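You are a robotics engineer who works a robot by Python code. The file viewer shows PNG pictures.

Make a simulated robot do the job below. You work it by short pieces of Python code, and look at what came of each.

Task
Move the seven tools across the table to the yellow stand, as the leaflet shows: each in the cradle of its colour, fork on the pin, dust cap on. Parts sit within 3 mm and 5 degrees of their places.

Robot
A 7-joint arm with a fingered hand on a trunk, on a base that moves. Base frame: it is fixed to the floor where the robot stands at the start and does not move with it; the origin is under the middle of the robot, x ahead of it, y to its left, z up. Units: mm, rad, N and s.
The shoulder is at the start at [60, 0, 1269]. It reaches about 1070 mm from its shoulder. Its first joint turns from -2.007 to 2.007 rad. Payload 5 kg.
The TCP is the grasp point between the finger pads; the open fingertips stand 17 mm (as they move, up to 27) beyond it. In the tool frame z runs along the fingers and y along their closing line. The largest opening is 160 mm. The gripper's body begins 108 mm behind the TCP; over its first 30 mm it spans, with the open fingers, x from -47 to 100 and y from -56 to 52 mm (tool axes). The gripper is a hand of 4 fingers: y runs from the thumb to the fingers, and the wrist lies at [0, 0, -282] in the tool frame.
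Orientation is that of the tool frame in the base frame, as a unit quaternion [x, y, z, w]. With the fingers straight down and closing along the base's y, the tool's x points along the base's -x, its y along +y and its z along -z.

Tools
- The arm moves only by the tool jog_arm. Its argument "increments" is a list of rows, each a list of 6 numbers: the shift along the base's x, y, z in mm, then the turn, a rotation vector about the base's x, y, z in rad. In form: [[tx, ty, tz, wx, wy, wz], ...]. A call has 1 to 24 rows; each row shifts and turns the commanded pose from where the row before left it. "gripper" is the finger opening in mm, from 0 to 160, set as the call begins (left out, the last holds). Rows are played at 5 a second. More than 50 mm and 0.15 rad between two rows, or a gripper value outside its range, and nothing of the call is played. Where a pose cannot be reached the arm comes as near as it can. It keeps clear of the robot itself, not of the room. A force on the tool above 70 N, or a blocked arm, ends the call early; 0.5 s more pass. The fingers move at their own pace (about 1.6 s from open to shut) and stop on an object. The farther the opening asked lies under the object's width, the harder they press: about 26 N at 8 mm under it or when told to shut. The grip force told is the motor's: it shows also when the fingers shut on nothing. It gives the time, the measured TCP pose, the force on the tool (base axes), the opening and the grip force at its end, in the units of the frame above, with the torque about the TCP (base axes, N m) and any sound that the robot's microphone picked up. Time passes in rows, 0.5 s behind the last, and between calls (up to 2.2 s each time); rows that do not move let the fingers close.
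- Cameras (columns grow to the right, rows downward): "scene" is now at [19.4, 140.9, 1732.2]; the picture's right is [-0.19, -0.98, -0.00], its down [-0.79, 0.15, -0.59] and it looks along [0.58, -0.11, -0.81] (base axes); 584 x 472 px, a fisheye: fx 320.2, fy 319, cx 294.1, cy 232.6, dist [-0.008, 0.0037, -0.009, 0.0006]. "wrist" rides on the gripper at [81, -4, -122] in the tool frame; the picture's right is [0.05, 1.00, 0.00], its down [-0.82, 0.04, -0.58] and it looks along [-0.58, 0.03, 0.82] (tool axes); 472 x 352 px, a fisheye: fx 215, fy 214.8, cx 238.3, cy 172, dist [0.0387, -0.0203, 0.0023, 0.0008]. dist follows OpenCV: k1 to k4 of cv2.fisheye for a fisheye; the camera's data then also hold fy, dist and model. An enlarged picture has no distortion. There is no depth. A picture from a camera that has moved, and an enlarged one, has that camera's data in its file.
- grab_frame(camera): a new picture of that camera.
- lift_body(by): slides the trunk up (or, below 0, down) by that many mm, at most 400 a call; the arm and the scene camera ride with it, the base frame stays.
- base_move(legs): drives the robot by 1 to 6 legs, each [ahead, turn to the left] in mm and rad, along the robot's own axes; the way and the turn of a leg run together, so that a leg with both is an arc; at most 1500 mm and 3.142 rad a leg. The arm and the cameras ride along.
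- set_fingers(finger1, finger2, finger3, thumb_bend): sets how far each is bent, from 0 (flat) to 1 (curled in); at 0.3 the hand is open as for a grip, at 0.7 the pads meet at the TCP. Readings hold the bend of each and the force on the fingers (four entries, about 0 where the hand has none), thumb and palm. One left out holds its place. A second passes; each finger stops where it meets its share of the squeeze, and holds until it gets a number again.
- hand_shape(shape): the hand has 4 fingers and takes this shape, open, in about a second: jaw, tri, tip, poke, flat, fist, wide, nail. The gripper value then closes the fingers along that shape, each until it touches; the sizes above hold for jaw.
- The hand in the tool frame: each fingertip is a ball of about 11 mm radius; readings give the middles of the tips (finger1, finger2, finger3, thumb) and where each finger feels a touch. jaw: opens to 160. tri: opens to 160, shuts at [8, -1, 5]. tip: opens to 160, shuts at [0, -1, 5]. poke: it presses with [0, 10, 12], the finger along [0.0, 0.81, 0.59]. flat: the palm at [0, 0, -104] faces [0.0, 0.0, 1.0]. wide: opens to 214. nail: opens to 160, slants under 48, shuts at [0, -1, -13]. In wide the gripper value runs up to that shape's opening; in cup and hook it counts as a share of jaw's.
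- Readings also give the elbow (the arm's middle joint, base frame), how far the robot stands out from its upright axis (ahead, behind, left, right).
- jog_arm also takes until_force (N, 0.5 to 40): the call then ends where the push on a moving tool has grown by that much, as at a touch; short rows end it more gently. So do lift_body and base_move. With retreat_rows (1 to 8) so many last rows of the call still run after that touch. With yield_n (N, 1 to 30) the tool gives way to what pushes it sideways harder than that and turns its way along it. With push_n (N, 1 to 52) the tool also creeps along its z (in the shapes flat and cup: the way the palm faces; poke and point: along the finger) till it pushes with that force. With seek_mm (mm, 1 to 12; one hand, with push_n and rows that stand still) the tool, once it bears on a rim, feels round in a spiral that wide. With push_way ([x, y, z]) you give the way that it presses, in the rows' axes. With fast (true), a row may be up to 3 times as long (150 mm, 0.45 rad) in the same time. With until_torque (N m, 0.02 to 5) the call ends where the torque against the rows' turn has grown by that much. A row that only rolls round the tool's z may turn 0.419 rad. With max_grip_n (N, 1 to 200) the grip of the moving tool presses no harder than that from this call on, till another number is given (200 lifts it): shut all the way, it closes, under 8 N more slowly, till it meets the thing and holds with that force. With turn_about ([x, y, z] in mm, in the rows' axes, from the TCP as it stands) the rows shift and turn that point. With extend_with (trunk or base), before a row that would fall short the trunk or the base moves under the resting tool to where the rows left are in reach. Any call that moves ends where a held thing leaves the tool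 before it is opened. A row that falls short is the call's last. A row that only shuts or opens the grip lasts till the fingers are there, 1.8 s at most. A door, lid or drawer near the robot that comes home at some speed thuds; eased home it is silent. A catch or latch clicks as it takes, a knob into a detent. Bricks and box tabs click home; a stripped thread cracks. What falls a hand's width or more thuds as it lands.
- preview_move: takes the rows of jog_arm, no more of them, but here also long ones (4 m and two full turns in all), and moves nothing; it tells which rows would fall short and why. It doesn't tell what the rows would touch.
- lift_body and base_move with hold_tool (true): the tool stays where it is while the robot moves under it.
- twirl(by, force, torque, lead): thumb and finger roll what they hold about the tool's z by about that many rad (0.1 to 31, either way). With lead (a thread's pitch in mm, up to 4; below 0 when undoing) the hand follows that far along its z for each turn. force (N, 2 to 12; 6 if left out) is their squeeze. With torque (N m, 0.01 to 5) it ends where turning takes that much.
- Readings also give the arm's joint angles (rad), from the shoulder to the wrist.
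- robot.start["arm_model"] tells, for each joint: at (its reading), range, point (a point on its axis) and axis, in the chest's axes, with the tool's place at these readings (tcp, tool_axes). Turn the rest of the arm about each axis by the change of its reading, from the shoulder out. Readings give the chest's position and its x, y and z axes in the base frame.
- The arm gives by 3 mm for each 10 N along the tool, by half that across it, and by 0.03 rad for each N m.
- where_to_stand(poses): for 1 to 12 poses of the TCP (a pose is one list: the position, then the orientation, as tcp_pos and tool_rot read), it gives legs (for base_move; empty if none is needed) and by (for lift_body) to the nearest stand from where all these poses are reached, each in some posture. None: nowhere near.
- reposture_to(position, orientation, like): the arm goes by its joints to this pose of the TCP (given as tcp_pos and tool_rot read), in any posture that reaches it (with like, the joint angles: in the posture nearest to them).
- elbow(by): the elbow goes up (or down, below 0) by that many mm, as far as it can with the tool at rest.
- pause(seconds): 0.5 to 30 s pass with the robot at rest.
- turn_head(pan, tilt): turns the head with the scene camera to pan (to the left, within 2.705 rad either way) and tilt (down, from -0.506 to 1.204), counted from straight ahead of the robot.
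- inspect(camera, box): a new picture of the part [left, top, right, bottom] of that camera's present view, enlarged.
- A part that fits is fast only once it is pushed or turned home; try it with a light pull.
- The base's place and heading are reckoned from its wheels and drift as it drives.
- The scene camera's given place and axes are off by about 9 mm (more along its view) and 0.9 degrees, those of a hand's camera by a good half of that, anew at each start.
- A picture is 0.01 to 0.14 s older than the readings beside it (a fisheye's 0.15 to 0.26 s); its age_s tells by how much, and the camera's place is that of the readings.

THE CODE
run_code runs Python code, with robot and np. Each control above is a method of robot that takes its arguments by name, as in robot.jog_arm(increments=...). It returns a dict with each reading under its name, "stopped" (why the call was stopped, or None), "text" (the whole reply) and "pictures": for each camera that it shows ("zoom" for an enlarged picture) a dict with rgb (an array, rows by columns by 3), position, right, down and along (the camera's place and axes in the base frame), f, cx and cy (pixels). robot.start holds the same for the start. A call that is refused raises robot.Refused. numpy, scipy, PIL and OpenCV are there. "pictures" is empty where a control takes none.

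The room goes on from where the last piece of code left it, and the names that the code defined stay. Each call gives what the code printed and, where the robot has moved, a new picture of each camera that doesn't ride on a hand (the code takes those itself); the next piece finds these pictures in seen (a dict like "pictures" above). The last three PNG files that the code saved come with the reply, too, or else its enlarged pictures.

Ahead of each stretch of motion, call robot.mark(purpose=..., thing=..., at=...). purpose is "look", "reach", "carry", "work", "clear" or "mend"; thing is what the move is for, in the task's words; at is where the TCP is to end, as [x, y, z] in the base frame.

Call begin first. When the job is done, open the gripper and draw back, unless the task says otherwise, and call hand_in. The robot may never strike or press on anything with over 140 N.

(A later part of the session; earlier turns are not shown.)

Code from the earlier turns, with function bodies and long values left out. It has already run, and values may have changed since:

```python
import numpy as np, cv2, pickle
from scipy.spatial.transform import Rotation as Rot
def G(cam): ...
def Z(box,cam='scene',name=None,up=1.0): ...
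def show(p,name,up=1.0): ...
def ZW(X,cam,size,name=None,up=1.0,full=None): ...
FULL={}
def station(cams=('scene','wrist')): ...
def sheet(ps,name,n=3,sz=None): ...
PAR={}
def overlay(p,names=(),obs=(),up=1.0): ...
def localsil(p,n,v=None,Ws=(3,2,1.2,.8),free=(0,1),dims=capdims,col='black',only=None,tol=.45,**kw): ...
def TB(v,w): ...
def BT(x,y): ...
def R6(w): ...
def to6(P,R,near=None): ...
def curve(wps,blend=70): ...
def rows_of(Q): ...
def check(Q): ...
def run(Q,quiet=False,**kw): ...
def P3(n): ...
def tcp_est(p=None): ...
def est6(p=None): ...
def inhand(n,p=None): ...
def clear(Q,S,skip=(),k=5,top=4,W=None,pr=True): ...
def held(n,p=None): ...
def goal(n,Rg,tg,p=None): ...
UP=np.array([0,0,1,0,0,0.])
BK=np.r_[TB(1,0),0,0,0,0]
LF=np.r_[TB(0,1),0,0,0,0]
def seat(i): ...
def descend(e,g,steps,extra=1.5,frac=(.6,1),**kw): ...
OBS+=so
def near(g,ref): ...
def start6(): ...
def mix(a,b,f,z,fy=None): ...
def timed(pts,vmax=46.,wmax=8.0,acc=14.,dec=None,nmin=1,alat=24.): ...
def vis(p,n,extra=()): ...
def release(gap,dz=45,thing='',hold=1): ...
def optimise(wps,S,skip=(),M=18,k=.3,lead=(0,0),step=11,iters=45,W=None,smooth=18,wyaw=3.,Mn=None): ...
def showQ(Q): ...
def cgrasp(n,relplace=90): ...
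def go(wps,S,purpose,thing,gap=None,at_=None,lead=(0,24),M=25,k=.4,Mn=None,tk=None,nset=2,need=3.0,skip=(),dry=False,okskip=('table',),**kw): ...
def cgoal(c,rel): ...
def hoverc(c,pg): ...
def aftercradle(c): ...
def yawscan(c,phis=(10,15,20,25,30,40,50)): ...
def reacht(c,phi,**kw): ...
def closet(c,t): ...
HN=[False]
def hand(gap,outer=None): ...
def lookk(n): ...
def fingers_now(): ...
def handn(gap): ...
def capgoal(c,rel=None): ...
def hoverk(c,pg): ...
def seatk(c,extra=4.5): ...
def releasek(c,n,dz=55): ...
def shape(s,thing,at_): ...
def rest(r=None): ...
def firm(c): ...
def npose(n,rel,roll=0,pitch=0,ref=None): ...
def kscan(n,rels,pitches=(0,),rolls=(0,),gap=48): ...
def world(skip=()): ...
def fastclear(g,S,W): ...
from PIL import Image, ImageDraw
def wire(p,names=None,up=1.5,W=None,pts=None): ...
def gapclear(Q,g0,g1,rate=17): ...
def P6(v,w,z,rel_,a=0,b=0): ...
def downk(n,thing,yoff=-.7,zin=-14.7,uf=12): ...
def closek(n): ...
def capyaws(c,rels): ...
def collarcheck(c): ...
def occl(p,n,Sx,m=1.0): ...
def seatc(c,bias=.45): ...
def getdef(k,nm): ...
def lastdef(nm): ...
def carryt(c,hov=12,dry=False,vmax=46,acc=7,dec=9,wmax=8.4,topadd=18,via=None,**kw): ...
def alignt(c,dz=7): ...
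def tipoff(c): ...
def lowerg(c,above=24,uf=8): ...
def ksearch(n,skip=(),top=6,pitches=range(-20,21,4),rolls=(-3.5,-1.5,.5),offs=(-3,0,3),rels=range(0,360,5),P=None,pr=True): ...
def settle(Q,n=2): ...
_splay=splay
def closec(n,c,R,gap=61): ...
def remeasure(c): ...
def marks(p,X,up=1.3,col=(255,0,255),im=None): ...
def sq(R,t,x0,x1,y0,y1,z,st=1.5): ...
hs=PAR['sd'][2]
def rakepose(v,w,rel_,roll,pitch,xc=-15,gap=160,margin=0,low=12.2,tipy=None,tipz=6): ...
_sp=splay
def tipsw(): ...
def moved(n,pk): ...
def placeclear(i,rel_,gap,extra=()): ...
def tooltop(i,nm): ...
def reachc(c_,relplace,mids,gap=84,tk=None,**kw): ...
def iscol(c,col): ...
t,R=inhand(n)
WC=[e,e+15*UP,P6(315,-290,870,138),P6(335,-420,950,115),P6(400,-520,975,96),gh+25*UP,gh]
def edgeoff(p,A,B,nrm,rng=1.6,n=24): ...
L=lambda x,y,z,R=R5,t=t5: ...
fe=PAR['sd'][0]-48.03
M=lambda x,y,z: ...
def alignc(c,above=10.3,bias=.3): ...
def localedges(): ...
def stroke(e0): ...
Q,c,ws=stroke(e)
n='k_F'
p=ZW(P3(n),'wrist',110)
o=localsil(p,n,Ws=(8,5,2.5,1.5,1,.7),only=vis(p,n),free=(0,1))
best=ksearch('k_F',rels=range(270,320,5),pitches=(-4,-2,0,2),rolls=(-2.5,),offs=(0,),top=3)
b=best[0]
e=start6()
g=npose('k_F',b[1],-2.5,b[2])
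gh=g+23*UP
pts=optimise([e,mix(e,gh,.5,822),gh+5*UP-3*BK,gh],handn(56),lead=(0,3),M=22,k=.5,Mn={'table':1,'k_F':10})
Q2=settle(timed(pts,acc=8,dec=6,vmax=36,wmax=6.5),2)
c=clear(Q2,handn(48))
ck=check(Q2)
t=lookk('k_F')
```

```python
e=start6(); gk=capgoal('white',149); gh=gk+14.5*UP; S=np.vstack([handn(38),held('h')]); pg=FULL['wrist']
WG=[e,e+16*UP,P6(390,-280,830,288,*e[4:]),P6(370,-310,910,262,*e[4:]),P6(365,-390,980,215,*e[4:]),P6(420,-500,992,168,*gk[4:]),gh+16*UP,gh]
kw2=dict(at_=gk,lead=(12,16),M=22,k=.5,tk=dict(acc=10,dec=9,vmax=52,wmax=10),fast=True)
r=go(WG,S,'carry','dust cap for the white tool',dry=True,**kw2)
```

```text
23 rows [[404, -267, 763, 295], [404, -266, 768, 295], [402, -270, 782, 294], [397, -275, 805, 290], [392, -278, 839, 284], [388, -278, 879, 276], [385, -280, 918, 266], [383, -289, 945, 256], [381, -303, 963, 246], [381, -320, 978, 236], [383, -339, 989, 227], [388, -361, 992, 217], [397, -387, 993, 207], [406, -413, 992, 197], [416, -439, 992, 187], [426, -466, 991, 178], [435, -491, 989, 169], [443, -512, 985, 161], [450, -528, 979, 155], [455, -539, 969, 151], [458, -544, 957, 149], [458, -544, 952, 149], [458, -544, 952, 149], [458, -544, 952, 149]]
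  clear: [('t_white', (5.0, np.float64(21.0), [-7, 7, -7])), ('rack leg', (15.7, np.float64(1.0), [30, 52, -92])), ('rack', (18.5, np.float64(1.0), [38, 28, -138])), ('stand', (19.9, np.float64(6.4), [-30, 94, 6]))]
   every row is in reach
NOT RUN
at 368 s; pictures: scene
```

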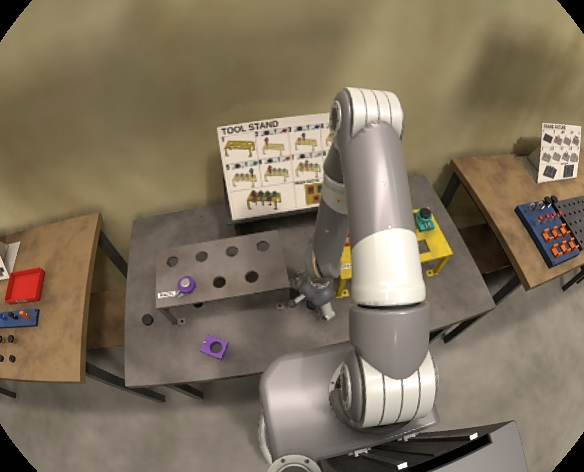

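```python
r=go(WG,S,'carry','dust cap for the white tool',**kw2)
if r: print(r['finger forces']); hoverk('white',pg); collarcheck('white')
```

```text
23 rows [[404, -267, 763, 295], [404, -266, 768, 295], [402, -270, 782, 294], [397, -275, 805, 290], [392, -278, 839, 284], [388, -278, 879, 276], [385, -280, 918, 266], [383, -289, 945, 256], [381, -303, 963, 246], [381, -320, 978, 236], [383, -339, 989, 227], [388, -361, 992, 217], [397, -387, 993, 207], [406, -413, 992, 197], [416, -439, 992, 187], [426, -466, 991, 178], [435, -491, 989, 169], [443, -512, 985, 161], [450, -528, 979, 155], [455, -539, 969, 151], [458, -544, 957, 149], [458, -544, 952, 149], [458, -544, 952, 149], [458, -544, 952, 149]]
  clear: [('t_white', (5.0, np.float64(21.0), [-7, 7, -7])), ('rack leg', (15.7, np.float64(1.0), [30, 52, -92])), ('rack', (18.5, np.float64(1.0), [38, 28, -138])), ('stand', (19.9, np.float64(6.4), [-30, 94, 6]))]
   every row is in reach
t 373.3 tcp [583.2, -407.8, 950.3] yaw 163.97 tilt [ 1.45 -2.86] F [1.7, -0.2, -0.9] T [-0.01, -0.01, 0.03] gap 33.1 grip 6.1 | stopped: None
   extra {'mean force': [0.21, 0.19, -0.1], 'touch': [None, [0.0, 17.0, -11.9], None, [0.0, -20.1, -13.1]], "joints allow a turn about the tool's z of": [2.967, -5.061]}
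   rows 23 err [-1.03 -1.95 -2.13 -0.08  0.46 -0.49]
[0.0, 4.8, 0.0, 0.0, 4.9, 0.0]
st_wrist_373.3 [-0.32 -1.53  0.59  0.11 -0.    0.05] +- [0.11 0.06 0.03 0.01 0.04 0.01]
    [('c_red', 58, 0.18), ('c_blue', 56, 0.26), ('c_white', 31, 0.27), ('k_D', 52, 0.22), ('k_E', 73, 0.18), ('stand', 79, 0.37), ('stand', 21, 0.1), ('stand', 24, 0.09)]
h [ 582.41 -404.72  964.17   -0.41    0.53    0.  ] +- [0.14 0.07 0.22 0.32 0.27 0.  ]
   n [51, 56] rms [0.12, 0.16] in hand [  0.32  -1.34 -14.36] tilt in hand [2.48 1.61]
goal-est [  2.69   1.05 -11.96  -0.02   0.41  -0.53] adj [-0.32 -1.53  0.59]
at 373 s; pictures: scene, b.png, a.png
```

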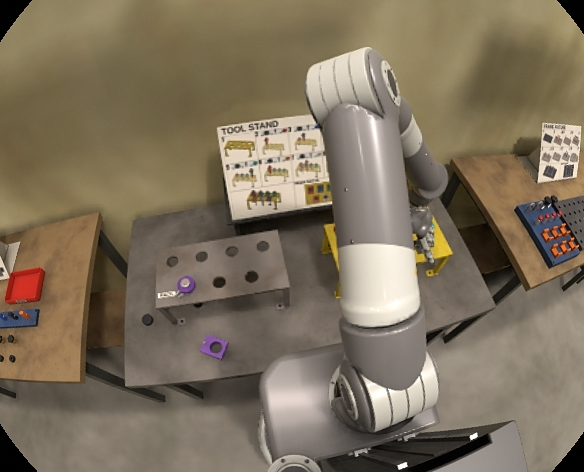

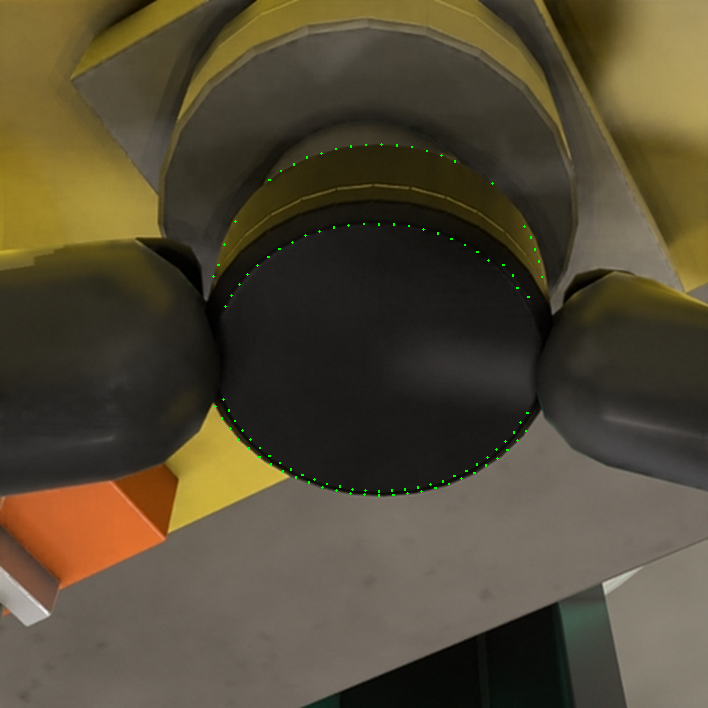

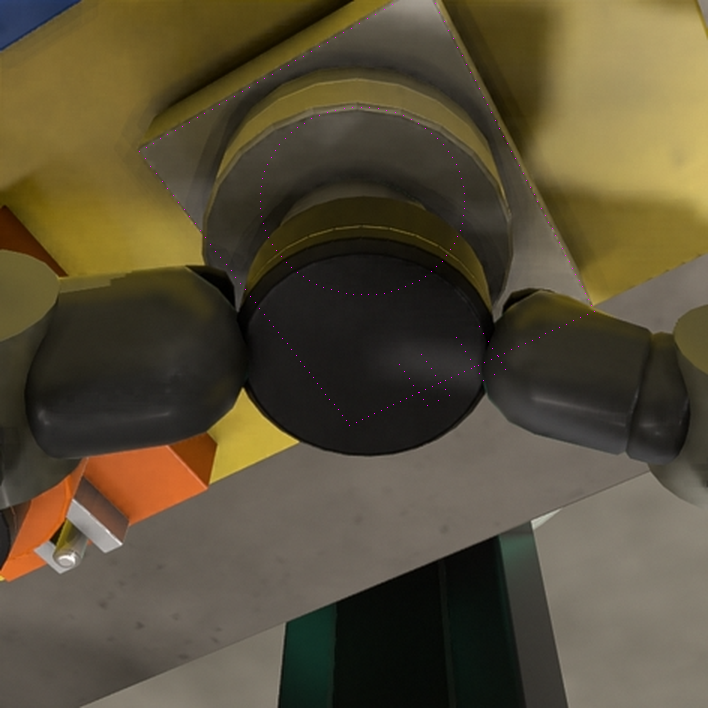

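```python
def rimcheck(c,z=None,angs=range(-85,86,10),r=25.75):
    n='t_'+c; t=P3(n).copy(); t[2]=P3('c_'+c)[2]+29.45 if z is None else z; p=ZW(t-[0,0,10],'wrist',110); P_,R_=tcp_est(p); a0=np.arctan2(R_[1,0],R_[0,0]); A=[]; b=[]
    for a in angs:
        th=a0+np.radians(a); u=np.array([np.cos(th),np.sin(th),0]); tg=np.array([-u[1],u[0],0]); X=t+[0,0,-9.91]+r*u; o,gr=edgeoff(p,X-1.5*tg,X+1.5*tg,u,rng=2,n=8); A.append([u[0],u[1],1]); b.append(o); print((a,o,gr),end=' ')
    A=np.array(A); b=np.array(b); w=np.ones(len(b))
    for _ in range(6): x=np.linalg.lstsq(np.r_[A*w[:,None],[[0,0,1.5]]],np.r_[b*w,0],rcond=None)[0]; w=1/np.sqrt(1+((b-A@x)/.2)**2)
    print('\nrim says',x.round(2)); th=np.linspace(0,6.28,90); marks(p,t+np.c_[x[0]+r*np.cos(th),x[1]+r*np.sin(th),-9.91+0*th],1.5).save('a.png'); return t+[x[0],x[1],0]
tt=rimcheck('white'); print(tt-P3('t_white'))
```

```text
(-85, 0.29, 5.6) (-75, -0.55, 3.3) (-65, 0.29, 12.0) (-55, 0.15, 8.9) (-45, 0.12, 7.1) (-35, -0.06, 7.8) (-25, -1.12, 7.8) (-15, -1.13, 7.9) (-5, -1.28, 9.7) (5, -1.27, 8.8) (15, -1.27, 7.4) (25, -1.34, 8.7) (35, -1.24, 6.1) (45, -0.19, 6.0) (55, -0.28, 9.6) (65, -1.04, 7.5) (75, -0.97, 4.6) (85, -0.22, 12.6) 
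rim says [-1.32 -0.12 -0.  ]
[-1.32 -0.12 -0.75]
at 373 s; pictures: a.png
```

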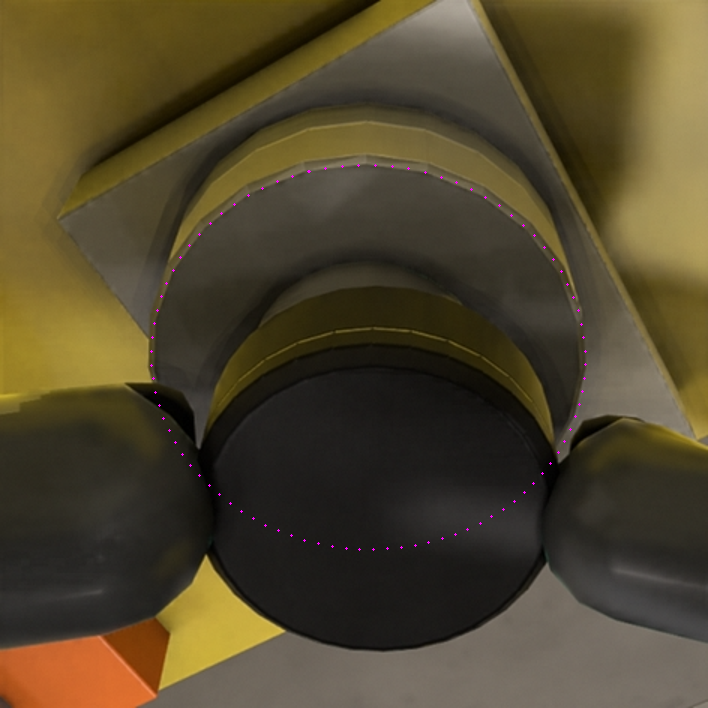

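```python
PAR['t_white'][:3]+=[-.2,-.2,-.7]
r=seatk('white'); print(r.get('heard'))
if r.get('heard') and 'snap' in r['heard']: releasek('white','k_F')
```

```text
t 375.8 tcp [586.2, -406.1, 935.7] yaw 163.97 tilt [ 1.93 -2.7 ] F [-0.1, 0.5, 6.6] T [-0.04, 0.02, 0.02] gap 31.9 grip 13.3 | stopped: None
   extra {'touch': [None, [0.2, 18.5, -12.8], None, [0.0, -19.3, -13.4]], "joints allow a turn about the tool's z of": [2.967, -5.061], 'heard': 'snap'}
   rows 12 err [ 1.63 -0.37  2.99  0.05 -0.47  0.  ]
[[30.3, 95.2, 5.4], [0.2, 25.7, -12.2], [-30.1, 102.3, 1.9], [-0.5, -28.6, -15.0]] [0.0, 14.8, 0.0, 0.0, 14.9, 0.0] target z 937.2
snap
t 378.1 tcp [585.4, -405.0, 990.0] yaw 164.09 tilt [ 1.71 -2.67] F [-0.5, 0.0, -0.3] T [0.0, -0.02, -0.01] gap 47.9 grip 0.0 | stopped: None
   extra {'mean force': [0.09, 0.0, -0.13], "joints allow a turn about the tool's z of": [3.316, -5.061]}
   rows 9 err [-0.8   1.1  -3.7   0.11  0.03  0.22]
st_wrist_378.1 [ 0.71 -1.06  0.32  0.04 -0.05 -0.01] +- [0.1  0.05 0.03 0.01 0.02 0.01]
    [('c_red', 56, 0.13), ('c_blue', 52, 0.15), ('c_white', 68, 0.21), ('c_orange', 46, 0.1), ('c_green', 55, 0.17), ('k_D', 62, 0.15), ('k_E', 66, 0.14), ('stand', 106, 0.21), ('stand', 24, 0.03), ('stand', 16, 0.09), ('t_white', 16, 0.29), ('t_white', 21, 0.16)]
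k_F [ 585.13 -403.98  952.12    0.39    0.07    0.  ] +- [0.12 0.05 0.27 0.42 0.35 0.  ]
   cap less boss [0.67 0.06 5.41] [77, 70]
at 378 s; pictures: scene, b.png
```

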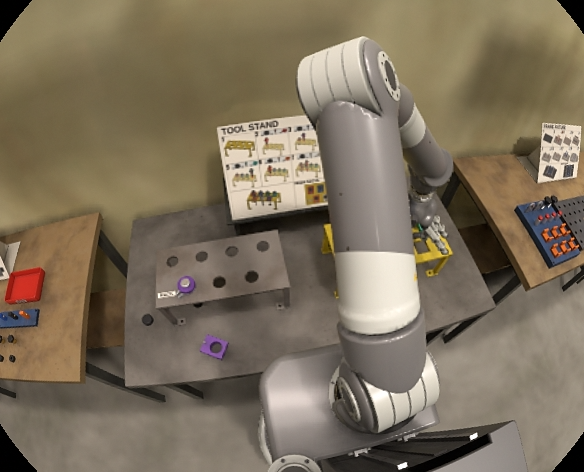

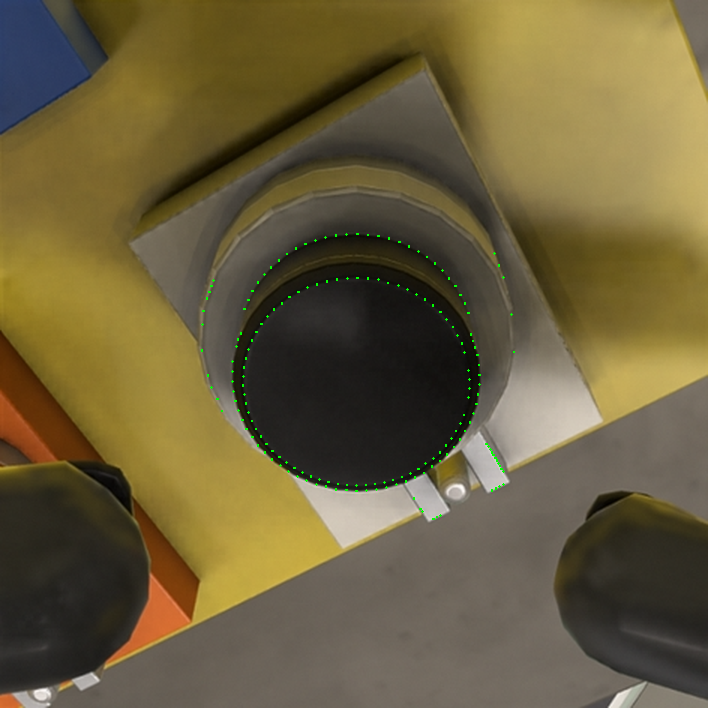

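```python
mids=lambda e,g:[mix(e,g,.25,1000,.22),np.r_[TB(335,-170),960,e[3]+(g[3]-e[3])*.62,0,0],np.r_[TB(300,20),880,e[3]+(g[3]-e[3])*.93,0,0]]
for ref in(-15,345):
    print('ref',ref); reachc('purple',90,mids,ref=ref,dry=True,tk=dict(wmax=11,vmax=58,acc=15,dec=8))
    e=start6(); g=near(cgrasp('c_purple',90),ref); Q=timed(curve([e]+mids(e,g)+[g])); i=np.round(np.linspace(0,len(Q)-1,20)).astype(int)
    print(robot.preview_move(increments=rows_of(Q[i]))['text'][:600])
```

```text
ref -15
25 rows [[459, -543, 990, 149], [458, -538, 991, 148], [454, -523, 992, 144], [448, -498, 993, 137], [438, -463, 994, 128], [427, -425, 994, 117], [416, -388, 993, 107], [404, -352, 990, 96], [392, -317, 985, 86], [382, -282, 979, 75], [373, -247, 972, 64], [365, -212, 965, 54], [355, -178, 955, 43], [342, -144, 945, 33], [330, -109, 933, 22], [319, -73, 918, 11], [312, -34, 902, 1], [307, 1, 885, -8], [306, 31, 868, -16], [306, 51, 846, -22], [309, 55, 821, -26], [309, 55, 803, -28], [310, 57, 792, -28], [309, 56, 788, -28], [309, 56, 788, -28], [309, 56, 788, -28]]
  clear: [('c_purple', (5.6, np.float64(23.0), [0, 52, 6])), ('rack', (24.6, np.float64(19.2), [-35, 71, -57])), ('k_C', (25.2, np.float64(3.2), [0, -55, 4])), ('k_F', (26.1, np.float64(3.0), [30, 52, 6]))]
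  while the fingers move: (3, 109, 'k_C', 27.3)
would fall short: row 14, 15, 16, 17, 18, 19, 20, 21, 22, 23, 24 (row 14: the arm would meet the robot's body; short by 34.0 mm and 0.157 rad; another posture of the arm reaches the last pose; with extend_with the robot looks for a place from which the rows are in reach)
NOT RUN
would fall short: row 13, 14, 15, 16, 17, 18, 19 (row 13: the arm would meet the robot's body; short by 5.0 mm and 0.017 rad; another posture of the arm reaches the last pose; with extend_with the robot looks for a place from which the rows are in reach)
fingertips at the last pose, as now bent (base frame): [[284.0, 259.0, 800.0], [293.0, 166.0, 800.0], [343.0, 248.0, 803.0], [277.0, 98.0, 803.0]]
ref 345
25 rows [[459, -543, 990, 149], [458, -538, 991, 150], [454, -523, 994, 155], [447, -498, 995, 162], [438, -463, 995, 171], [426, -425, 995, 182], [415, -388, 995, 193], [404, -351, 991, 204], [394, -314, 986, 215], [383, -278, 980, 226], [374, -241, 975, 237], [364, -203, 969, 248], [352, -166, 963, 259], [335, -130, 956, 270], [318, -95, 945, 281], [304, -61, 929, 292], [295, -26, 912, 302], [293, 6, 892, 312], [294, 33, 873, 320], [298, 52, 849, 327], [307, 55, 823, 330], [309, 54, 804, 331], [309, 57, 792, 332], [309, 56, 788, 332], [309, 56, 788, 332], [309, 56, 788, 332]]
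  clear: [('c_purple', (5.6, np.float64(23.0), [0, 52, 6])), ('rack', (23.8, np.float64(19.4), [-35, 71, -57])), ('k_C', (24.4, np.float64(2.4), [0, -55, 4])), ('k_F', (25.9, np.float64(4.0), [30, 52, 6]))]
  while the fingers move: (2, 126, 'k_C', 23.8)
every row is in reach
NOT RUN
every row is in reach
fingertips at the last pose, as now bent (base frame): [[284.0, 259.0, 800.0], [293.0, 167.0, 800.0], [343.0, 248.0, 803.0], [277.0, 99.0, 803.0]]
at 378 s; pictures: scene
```

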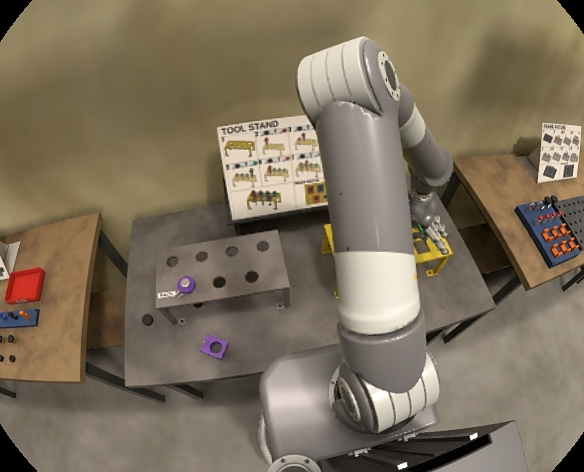

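```python
res=reachc('purple',90,mids,ref=345,tk=dict(wmax=12,vmax=62,acc=16,dec=8.5),fast=True)
```

```text
24 rows [[459, -543, 990, 149], [458, -537, 991, 150], [454, -522, 994, 155], [447, -495, 995, 162], [436, -459, 995, 172], [424, -418, 995, 184], [413, -379, 994, 196], [401, -339, 990, 208], [390, -300, 984, 219], [379, -261, 978, 231], [368, -221, 972, 243], [357, -180, 966, 254], [341, -141, 959, 266], [322, -104, 949, 278], [306, -67, 933, 290], [295, -30, 914, 301], [293, 3, 894, 311], [294, 31, 874, 320], [297, 51, 850, 327], [307, 56, 824, 330], [309, 54, 804, 331], [309, 57, 792, 332], [309, 56, 788, 332], [309, 56, 788, 332], [309, 56, 788, 332]]
  clear: [('c_purple', (5.6, np.float64(22.0), [0, 52, 6])), ('rack', (23.6, np.float64(18.4), [-35, 71, -57])), ('k_C', (24.4, np.float64(2.4), [0, -55, 4])), ('k_F', (25.8, np.float64(3.8), [30, 52, 6]))]
  while the fingers move: (2, 126, 'k_C', 23.8)
every row is in reach
t 379.0 tcp [585.4, -405.0, 989.9] yaw 164.09 tilt [ 1.71 -2.67] F [0.6, 0.4, -0.1] T [-0.01, -0.01, 0.01] gap 159.6 grip 0.1 | stopped: None
t 383.9 tcp [284.4, 132.7, 787.5] yaw -13.33 tilt [-0.15 -0.33] F [-0.2, 0.5, -0.4] T [-0.01, 0.01, 0.04] gap 84.3 grip 0.1 | stopped: None
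   extra {'mean force': [0.08, 0.24, -0.35], "joints allow a turn about the tool's z of": [4.538, -3.84]}
   rows 24 err [ 0.34 -2.26 -0.91 -0.01 -0.33  0.15]
st_wrist_383.9 [ 0.17 -0.22  0.18 -0.04 -0.08  0.  ] +- [0.14 0.09 0.13 0.02 0.06 0.02]
    [('c_purple', 150, 0.12), ('k_A', 59, 0.08)]
block centre in hand [-0.21  0.14  1.48] yaw off 0.04
at 384 s; pictures: scene, a.png
```

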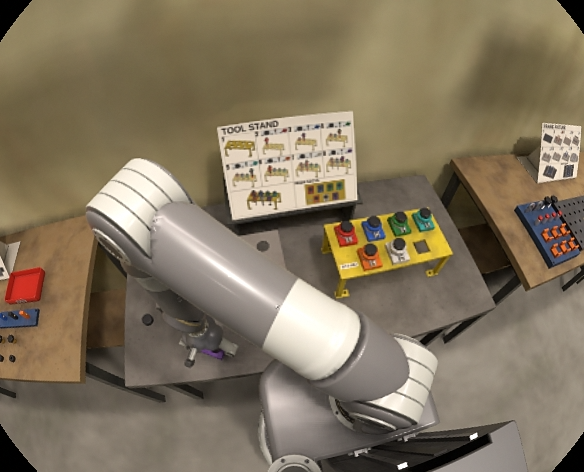

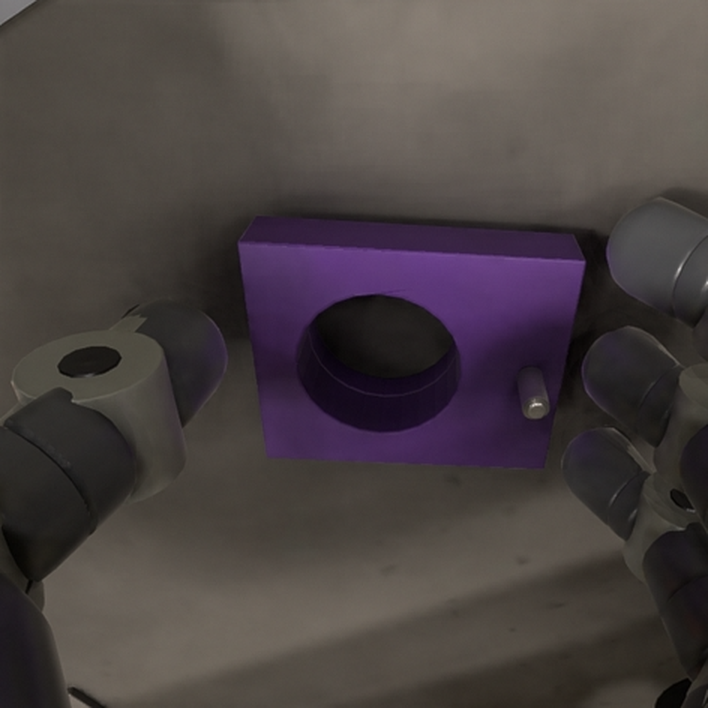

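```python
closec('c_purple',c,R)
e=start6(); g=cgoal('purple',90); g[4:]=0; gh=g+13*UP; S=np.vstack([hand(67),held('h')]); pg=FULL['wrist']; print(e,g)
WC=[e,e+15*UP,P6(300,20,880,315),P6(350,-160,965,255),P6(385,-400,995,170),P6(410,-590,990,108),gh+25*UP,gh]
kw3=dict(lead=(12,13),at_=g,nset=2,tk=dict(wmax=16,vmax=74,acc=15,dec=10),fast=True)
r=go(WC,S,'carry','purple cradle',dry=True,**kw3)
```

```text
Traceback (most recent call last):
  File "code204", line 1, in <module>
    closec('c_purple',c,R)
    ~~~~~~^^^^^^^^^^^^^^^^
  File "code147", line 2, in closec
    e=est6(); g=e.copy(); d=R6(e).apply([c[0],c[1]+1.0,0]); g[:2]+=d[:2]; g[2]+=1.6-c[2]
                                              ~~~~^~~~
TypeError: can only concatenate tuple (not "float") to tuple
at 384 s; pictures: none, as the robot has not moved
```

```python
closec('c_purple',*res)
e=start6(); g=cgoal('purple',90); g[4:]=0; gh=g+13*UP; S=np.vstack([hand(67),held('h')]); pg=FULL['wrist']; print(e,g)
WC=[e,e+15*UP,P6(300,20,880,315),P6(350,-160,965,255),P6(385,-400,995,170),P6(410,-590,990,108),gh+25*UP,gh]
kw3=dict(lead=(12,13),at_=g,nset=2,tk=dict(wmax=16,vmax=74,acc=15,dec=10),fast=True)
r=go(WC,S,'carry','purple cradle',dry=True,**kw3)
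```

```text
t 385.2 tcp [285.9, 133.8, 788.4] yaw -13.33 tilt [-0.15 -0.33] F [0.1, 0.4, 0.0] T [0.03, 0.01, 0.02] gap 66.1 grip 18.2 | stopped: None
   extra {'mean force': [-0.02, -0.14, 0.14], 'touch': [[30.2, 36.3, 6.6], [0.0, 35.0, 5.6], [-28.2, 35.8, 5.5], [0.2, -35.7, 3.8]], "joints allow a turn about the tool's z of": [4.538, -3.84]}
   rows 4 err [ 1.62 -2.09 -0.01 -0.01  0.03  0.05]
[7.1, 7.0, 7.0, 0.0, 21.1, 0.1]
h [283.15 129.66 787.13  -0.72   0.18  77.31] +- [0.07 0.04 0.1  0.23 0.13 0.12]
   block centre in hand [0.78 0.   1.06] 143
[285.59 135.56 788.19 346.66  -0.28   0.12] [ 602.33 -496.31  918.78  104.79    0.      0.  ]
24 rows [[311, 56, 788, 332], [311, 56, 796, 331], [307, 49, 816, 329], [298, 28, 844, 321], [294, -3, 874, 310], [300, -42, 905, 296], [317, -86, 932, 280], [336, -129, 953, 264], [354, -172, 963, 248], [366, -218, 970, 233], [373, -265, 977, 217], [377, -313, 983, 201], [382, -360, 988, 185], [387, -409, 994, 169], [392, -458, 998, 153], [399, -508, 1002, 138], [408, -552, 1004, 124], [417, -588, 1002, 112], [429, -611, 991, 103], [442, -626, 972, 95], [450, -634, 951, 91], [452, -636, 937, 90], [452, -636, 932, 90], [452, -636, 932, 90], [452, -636, 932, 90]]
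  clear: [('stand', (4.9, np.float64(22.0), [22, 14, 22])), ('c_teal', (14.0, np.float64(22.0), [0, -46, 4])), ('c_green', (14.0, np.float64(22.0), [0, -46, 4])), ('k_F', (22.6, np.float64(17.6), [-21, -28, 22]))]
   every row is in reach
NOT RUN
at 385 s; pictures: scene, 1380_zoom.png
```

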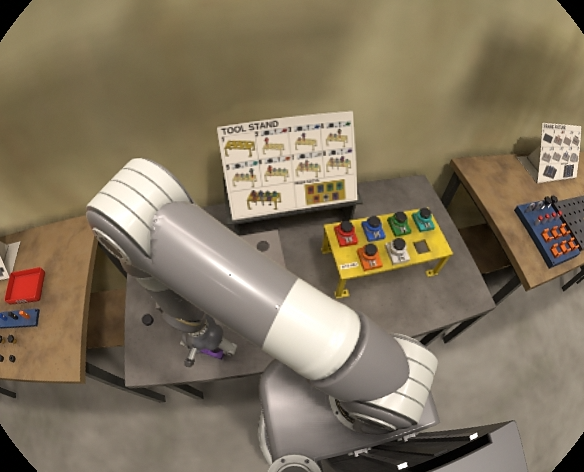

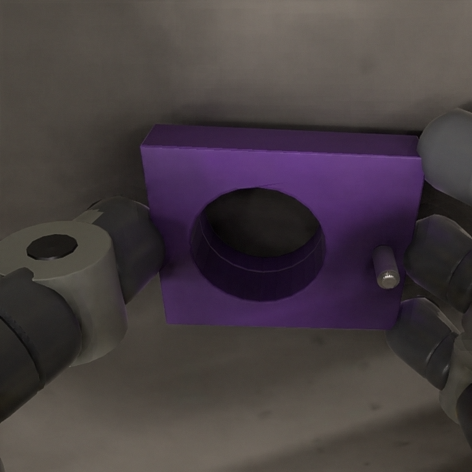

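```python
gh=g+15*UP; WC[-2:]=[gh+25*UP,gh]
r=go(WC,S,'carry','purple cradle',**kw3)
if r:
    hoverc('purple',pg); ph,ob,so=remeasure('purple')
```

```text
24 rows [[311, 56, 788, 332], [311, 56, 796, 331], [307, 49, 816, 329], [298, 28, 844, 321], [295, -3, 874, 310], [301, -42, 905, 296], [317, -85, 932, 280], [336, -129, 953, 264], [354, -172, 963, 248], [366, -218, 970, 233], [373, -265, 977, 217], [377, -312, 983, 201], [382, -360, 988, 185], [387, -408, 994, 169], [393, -457, 999, 153], [400, -507, 1002, 138], [409, -551, 1004, 124], [419, -586, 1003, 112], [430, -610, 993, 103], [442, -625, 974, 95], [450, -634, 953, 91], [452, -636, 939, 90], [452, -636, 934, 90], [452, -636, 934, 90], [452, -636, 934, 90]]
  clear: [('stand', (6.9, np.float64(22.0), [22, 14, 22])), ('c_teal', (14.9, np.float64(22.0), [0, -46, 4])), ('c_green', (14.9, np.float64(22.0), [0, -46, 4])), ('k_F', (22.7, np.float64(17.6), [-21, -28, 22]))]
   every row is in reach
t 390.1 tcp [601.8, -496.6, 933.9] yaw 104.95 tilt [0.14 0.18] F [0.3, -0.2, -1.7] T [0.02, -0.02, 0.0] gap 66.0 grip 16.8 | stopped: None
   extra {'mean force': [0.04, -0.03, -0.77], 'touch': [[29.9, 36.0, 5.2], [-0.4, 36.3, 7.5], [-28.5, 35.9, 5.6], [0.0, -36.2, 4.4]], "joints allow a turn about the tool's z of": [2.094, -5.76]}
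   rows 24 err [-0.53 -0.29  0.12  0.16  0.18 -0.14]
st_wrist_390.1 [ 0.53 -0.64 -1.33  0.19  0.02 -0.02] +- [0.08 0.05 0.06 0.02 0.02 0.01]
    [('c_blue', 47, 0.33), ('c_white', 53, 0.29), ('c_teal', 66, 0.25), ('c_green', 24, 0.22), ('k_B', 57, 0.16), ('k_F', 42, 0.08), ('stand', 21, 0.16), ('stand', 24, 0.29), ('stand', 16, 0.14)]
h [ 609.39 -494.75  932.11    0.86   -0.28  195.49] +- [0.05 0.07 0.11 0.14 0.21 0.1 ]
   block centre in hand [ 0.71 -0.76  1.35] 139
goal-est [ -0.11  -0.43 -14.32  -0.04  -0.86   0.28]
st_wrist_390.1 [ 0.59 -0.57 -1.28  0.18  0.05 -0.02] +- [0.06 0.04 0.05 0.01 0.02 0.01]
    [('c_blue', 45, 0.34), ('c_white', 50, 0.24), ('c_teal', 67, 0.25), ('k_B', 76, 0.17), ('k_F', 70, 0.16), ('stand', 21, 0.16), ('stand', 24, 0.27), ('stand', 15, 0.15)]
h [ 609.37 -494.86  932.37    0.68   -0.35  195.43] +- [0.05 0.08 0.12 0.14 0.21 0.1 ]
   block centre in hand [ 0.84 -0.7   1.12] 133
h off [-0.18 -0.31 14.65] rot [-0.57  0.52 -0.02]
spigot bottom off [-0.4  -0.55  6.65]
goal-est [ -0.09  -0.34 -14.59   0.02  -0.68   0.35]
at 390 s; pictures: scene, a.png
```

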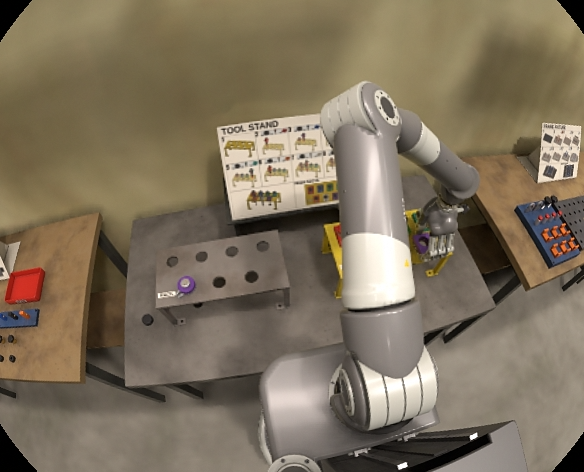

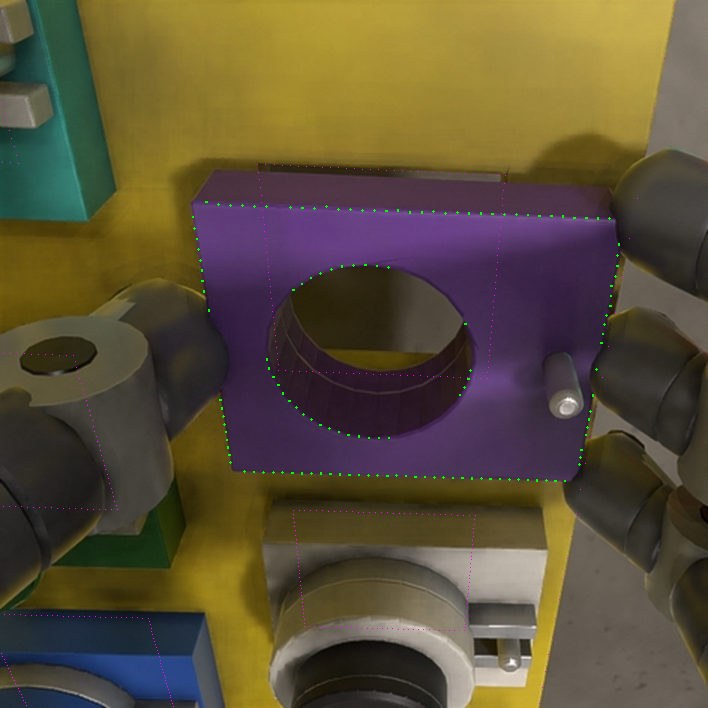

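```python
R5,t5=seat(6); L=lambda x,y,z: t5+R5@[x,y,z]
p=ZW(L(0,hs,-16),'wrist',90); p2=ZW(L(0,-hs,-26),'wrist',60); p3=ZW(L(fe,50,-16),'wrist',90); p4=ZW(L(20,100.9,-16),'wrist',90)
print('near edge',edgeoff(p,L(8,hs,-16),L(20,hs,-16),R5[:,1]),edgeoff(p,L(-20,hs,-16),L(0,hs,-16),R5[:,1]))
print('front wall foot',edgeoff(p,L(hs,hs+4.2,-26),L(hs,hs+3.2,-26),R5[:,0]),'back wall foot',edgeoff(p,L(-hs,hs+4.2,-26),L(-hs,hs+3.2,-26),R5[:,0]))
print('far wall foot',edgeoff(p2,L(-8,-hs,-26),L(8,-hs,-26),R5[:,1]))
print('stand front',edgeoff(p3,L(fe,35,-16),L(fe,65,-16),R5[:,0]),'stand right',edgeoff(p4,L(0,100.87,-16),L(35,100.87,-16),R5[:,1]))
sheet([marks(p,np.r_[sq(R5,t5,-hs,hs,-hs,hs,-16),sq(R5,t5,-hs,hs,-hs,hs+5,-26)]),marks(p2,sq(R5,t5,-hs,hs,-hs,hs,-26)),overlay(p3,['stand'],[],1.3),overlay(p4,['stand'],[],1.3)],'a.png',2,614)
```

```text
near edge (0.19, 7.5) (-1.43, 7.5)
front wall foot (-0.04, 0.3) back wall foot (1.2, 0.2)
far wall foot (-0.11, 3.9)
stand front (0.06, 8.0) stand right (0.18, 17.1)
at 390 s; pictures: a.png
```

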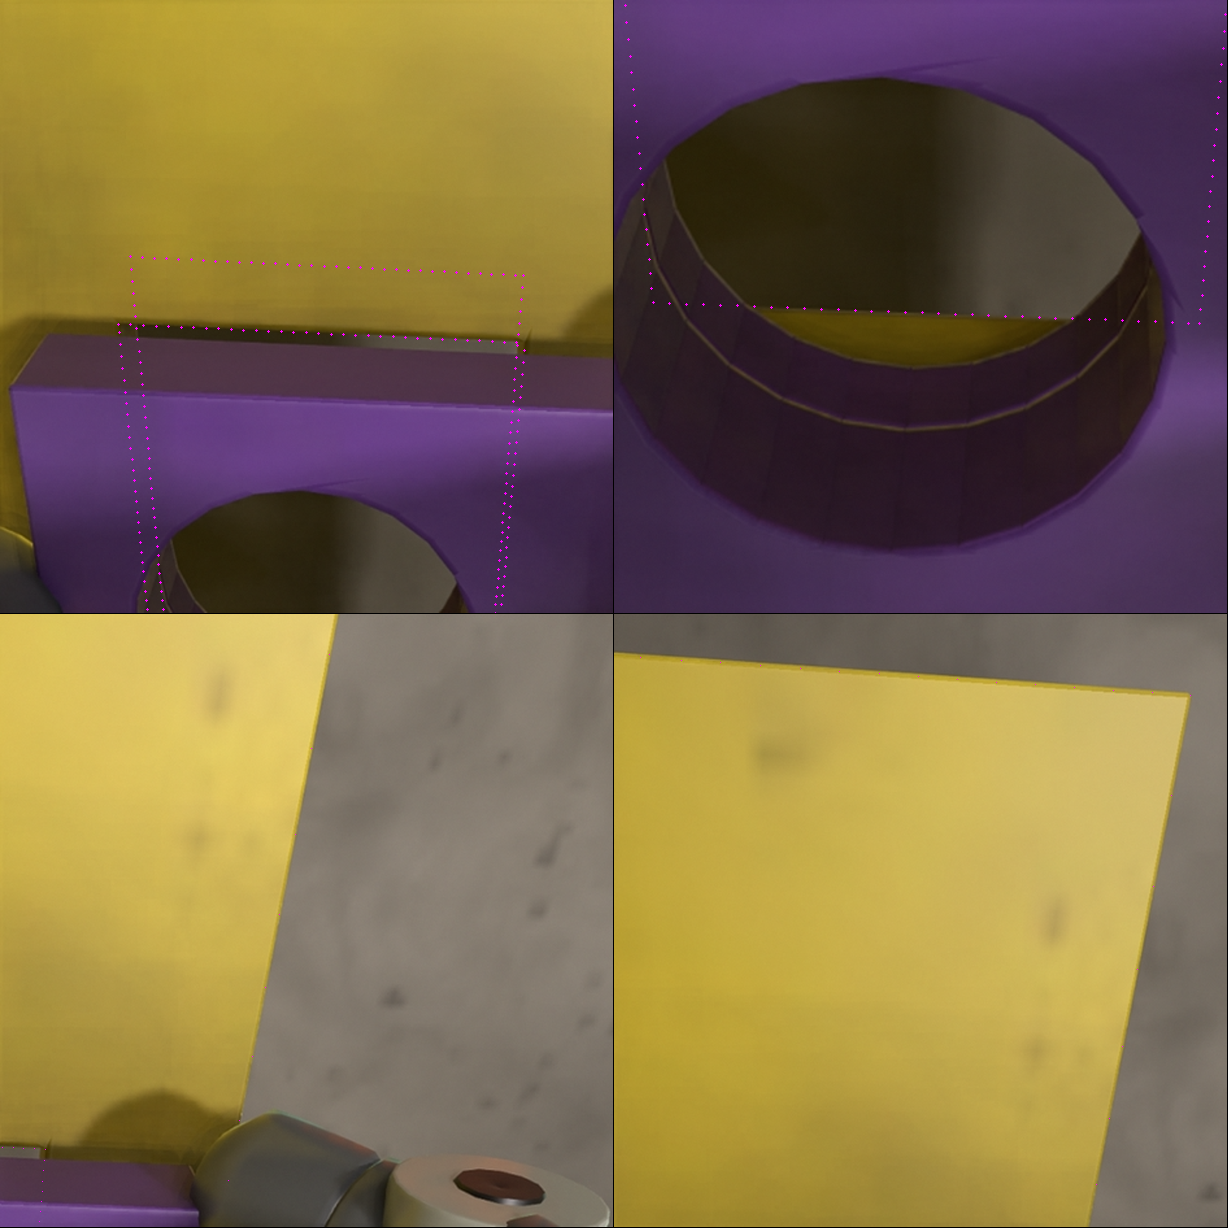

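```python
e=est6(); g=e-.4*BK-.35*LF; g[2]=goal('h',*seat(6))[2]
r=descend(e,g,[1.5,2.5,2,2,2.5,2.5,2,1.3],extra=1.5,frac=(1,1),until_force=7); station(); d=est6()-g; print(d); ZW(est6()[:3],'wrist',170,'a.png',1.4)
if abs(d[2])<2.5 and r['force'][2]<6:
    release(77,55,'purple cradle'); aftercradle('purple'); yawscan('purple',(10,15,20,25,30,40,50,60))
```

```text
t 392.0 tcp [602.5, -498.3, 918.7] yaw 104.95 tilt [0.05 0.25] F [-0.5, -0.2, 1.8] T [-0.05, 0.09, 0.01] gap 66.0 grip 17.3 | stopped: None
   extra {'touch': [[29.8, 36.1, 6.7], [-1.0, 37.2, 8.3], [-27.6, 35.2, 5.9], [-0.5, -35.5, 4.3]], "joints allow a turn about the tool's z of": [2.094, -5.76]}
   rows 8 err [ 1.07 -1.76  1.35  0.04 -0.19  0.07]
[ 0.01 -0.29  0.53  0.04 -0.27  0.07]
t 394.2 tcp [601.7, -496.0, 973.1] yaw 104.95 tilt [0.14 0.18] F [-0.4, 0.5, 0.3] T [0.01, 0.03, -0.02] gap 75.7 grip 0.1 | stopped: None
   extra {"joints allow a turn about the tool's z of": [2.443, -5.76]}
   rows 7 err [-0.06  1.27 -1.07 -0.01 -0.02 -0.09]
st_wrist_394.2 [-0.22  0.07 -2.1   0.16 -0.05  0.02] +- [0.07 0.05 0.05 0.01 0.02 0.01]
    [('c_blue', 55, 0.23), ('c_white', 54, 0.17), ('c_teal', 68, 0.24), ('c_orange', 45, 0.23), ('c_green', 25, 0.27), ('k_B', 59, 0.18), ('k_C', 49, 0.23), ('k_F', 68, 0.32), ('k_E', 54, 0.25), ('stand', 36, 0.09), ('stand', 32, 0.15), ('stand', 24, 0.07), ('c_purple', 167, 0.1)]
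c_purple off [ 0.36  0.51 -0.15] rot [-0.16 -0.18  0.22]
c_purple off [ 0.38  0.56 -0.02] rot [-0.   -0.    0.17]
10 141 rack leg 71.9 t_teal 7.8
15 146 rack leg 68.2 t_teal 5.6
20 151 rack leg 64.4 t_teal 4.7
25 156 rack leg 60.8 c_teal 5.2
30 161 rack leg 57.2 c_teal 4.2
40 171 rack leg 50.7 c_teal 4.1
50 181 rack leg 45.3 c_teal 8.6
60 191 rack leg 41.6 c_green 8.1
at 394 s; pictures: scene, a.png
```

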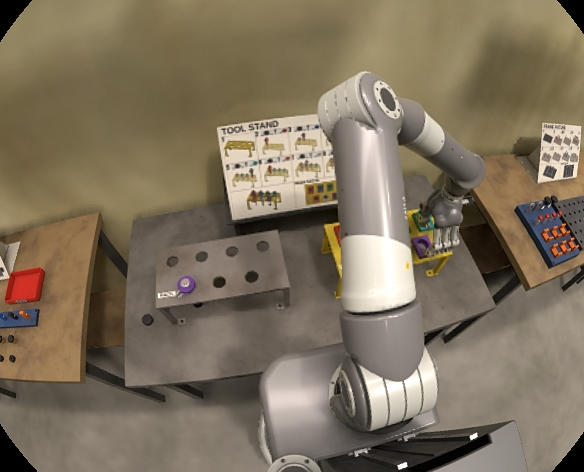

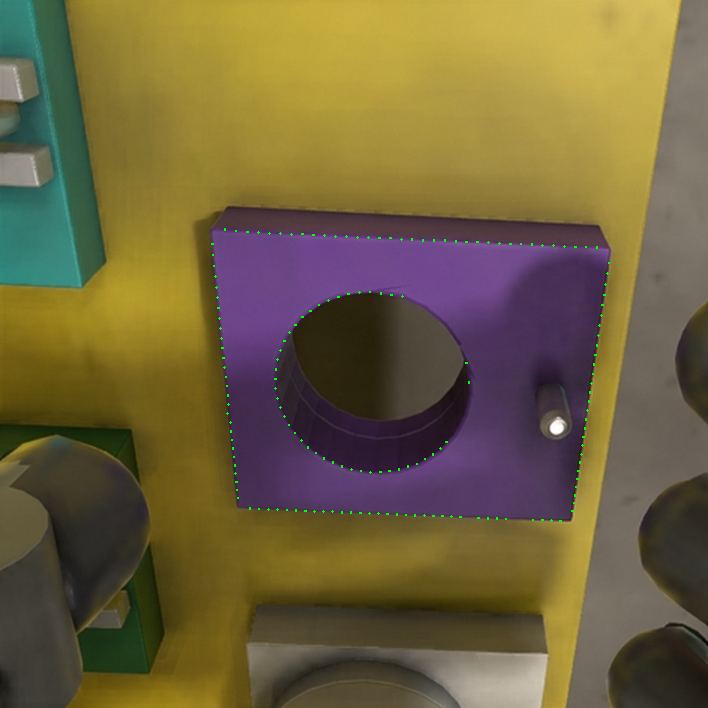

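```python
t=reacht('purple',11,tk=dict(acc=15,dec=8))
```

```text
23 rows [[451, -636, 973, 90], [452, -629, 974, 90], [453, -608, 977, 92], [455, -572, 981, 94], [456, -526, 986, 98], [457, -480, 989, 101], [457, -433, 991, 104], [457, -386, 992, 108], [457, -339, 993, 111], [458, -292, 994, 114], [459, -245, 994, 118], [459, -199, 994, 121], [460, -152, 995, 125], [461, -105, 995, 128], [461, -58, 995, 131], [462, -11, 995, 135], [462, 31, 993, 138], [461, 64, 987, 140], [458, 84, 971, 142], [455, 89, 953, 142], [455, 91, 941, 142], [455, 91, 937, 142], [455, 91, 937, 142], [455, 91, 937, 142]]
  clear: [('t_purple', (6.7, np.float64(20.0), [0, 44, 6])), ('k_F', (24.4, np.float64(3.4), [0, -46, 4])), ('k_C', (25.8, np.float64(6.6), [30, 44, 6])), ('c_purple', (26.9, np.float64(0.0), [0, 44, 6]))]
   every row is in reach
t 399.1 tcp [417.1, 204.6, 937.2] yaw 157.40 tilt [-0.07 -0.34] F [0.1, -0.7, -0.3] T [0.02, -0.02, -0.01] gap 65.9 grip 0.2 | stopped: None
   extra {'mean force': [0.03, -0.16, -0.01], "joints allow a turn about the tool's z of": [1.571, -6.283]}
   rows 23 err [ 1.39 -1.51 -0.26 -0.03 -0.34  0.07]
h [415.53 207.12 947.18   0.08   0.11 146.56] +- [0.12 0.06 0.19 0.08 0.07 0.06]
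   n [6, 56, 35] rms [0.01, 0.13, 0.14]
tool in hand [-0.49 -1.21 -9.76]
at 399 s; pictures: scene, a.png
```

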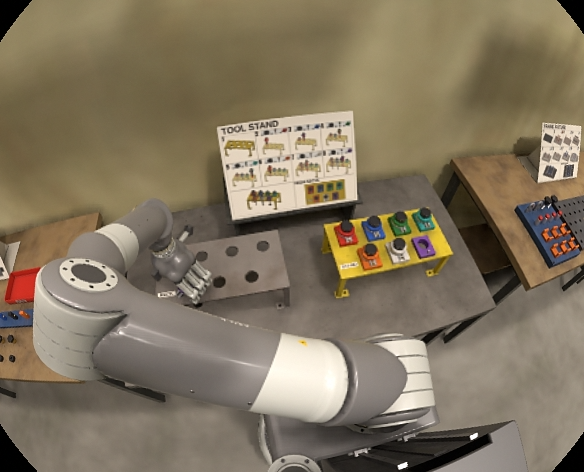

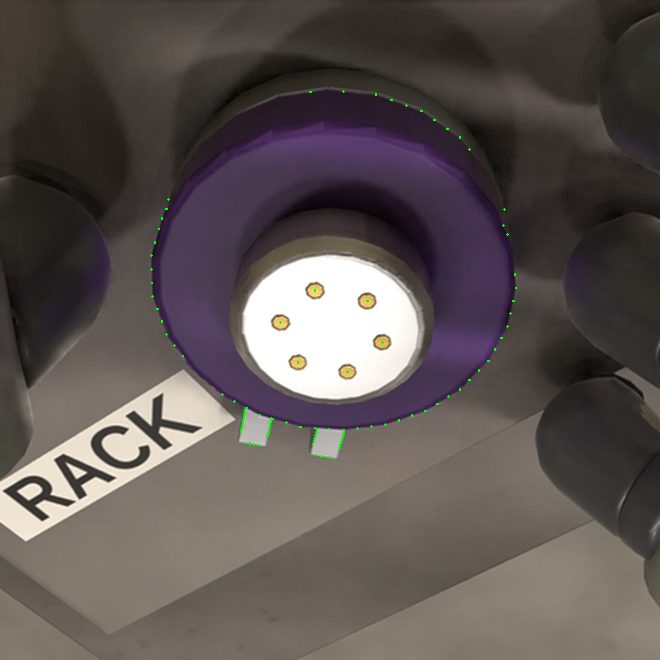

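```python
G('scene'); a=Z([240,185,290,220],'scene'); b=ZW(P3('t_purple')-140*UP[:3],'scene',40); sheet([show(a,None,1.5) if False else Image.fromarray(a['rgb']),Image.fromarray(b['rgb'])],'a.png',2,600)
```

```text
at 399 s; pictures: a.png
```

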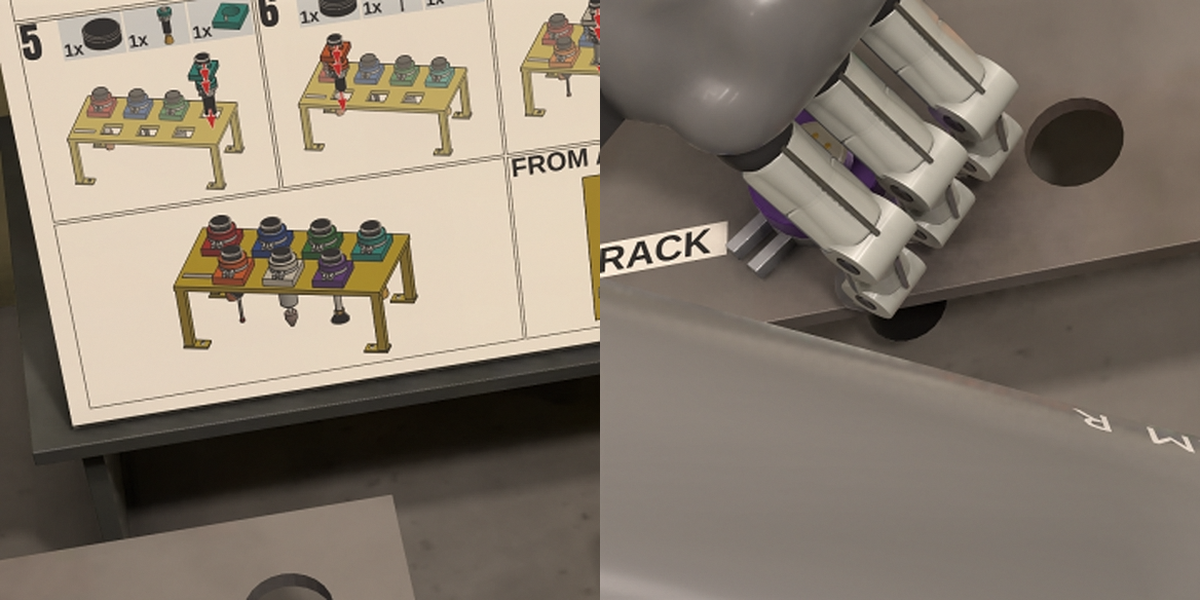

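```python
r=closet('purple',t)
if r['finger forces'][4]<15: firm('purple')
hole=P3('t_purple').copy(); e=start6(); t_,R_=inhand('h'); Rg=R6(e)*Rot.from_euler('x',-1.0,degrees=True)*Rot.from_euler('y',-.4,degrees=True)
print('tip shift in tool axes',(R6(e).inv()*Rg).apply([0,0,140]).round(1))
P=np.r_[hole[:2],P3('h')[2]+82]-Rg.apply(t_); g1=to6(P,Rg,e[3]); print(g1-e)
```

```text
shift [0.29 1.19 0.06]
t 402.5 tcp [416.4, 205.4, 936.5] yaw 157.27 tilt [-0.2  -0.43] F [-2.4, 1.1, -0.7] T [-0.05, 0.01, 0.01] gap 34.4 grip 18.2 | stopped: None
   extra {'mean force': [-0.43, -0.43, 0.3], 'touch': [[23.3, 14.2, 5.6], [0.1, 25.6, 5.9], [-23.2, 8.1, 6.4], [0.1, -25.4, 4.2]], "joints allow a turn about the tool's z of": [1.571, -6.283]}
   rows 12 err [ 0.62 -1.56 -0.99  0.02 -0.19  0.07]
[6.9, 6.6, 8.5, 0.0, 15.8, 0.1]
h [417.51 206.7  947.19   0.43   0.28 145.88] +- [0.15 0.08 0.25 0.14 0.11 0.1 ]
   n [5, 27, 26] rms [0.06, 0.31, 0.12]
   in hand [  0.79  -0.51 -10.11]
tip shift in tool axes [ -1.    2.4 140. ]
[-1.9  -0.4  82.19 -0.01 -0.77  0.76]
at 402 s; pictures: scene, a.png
```

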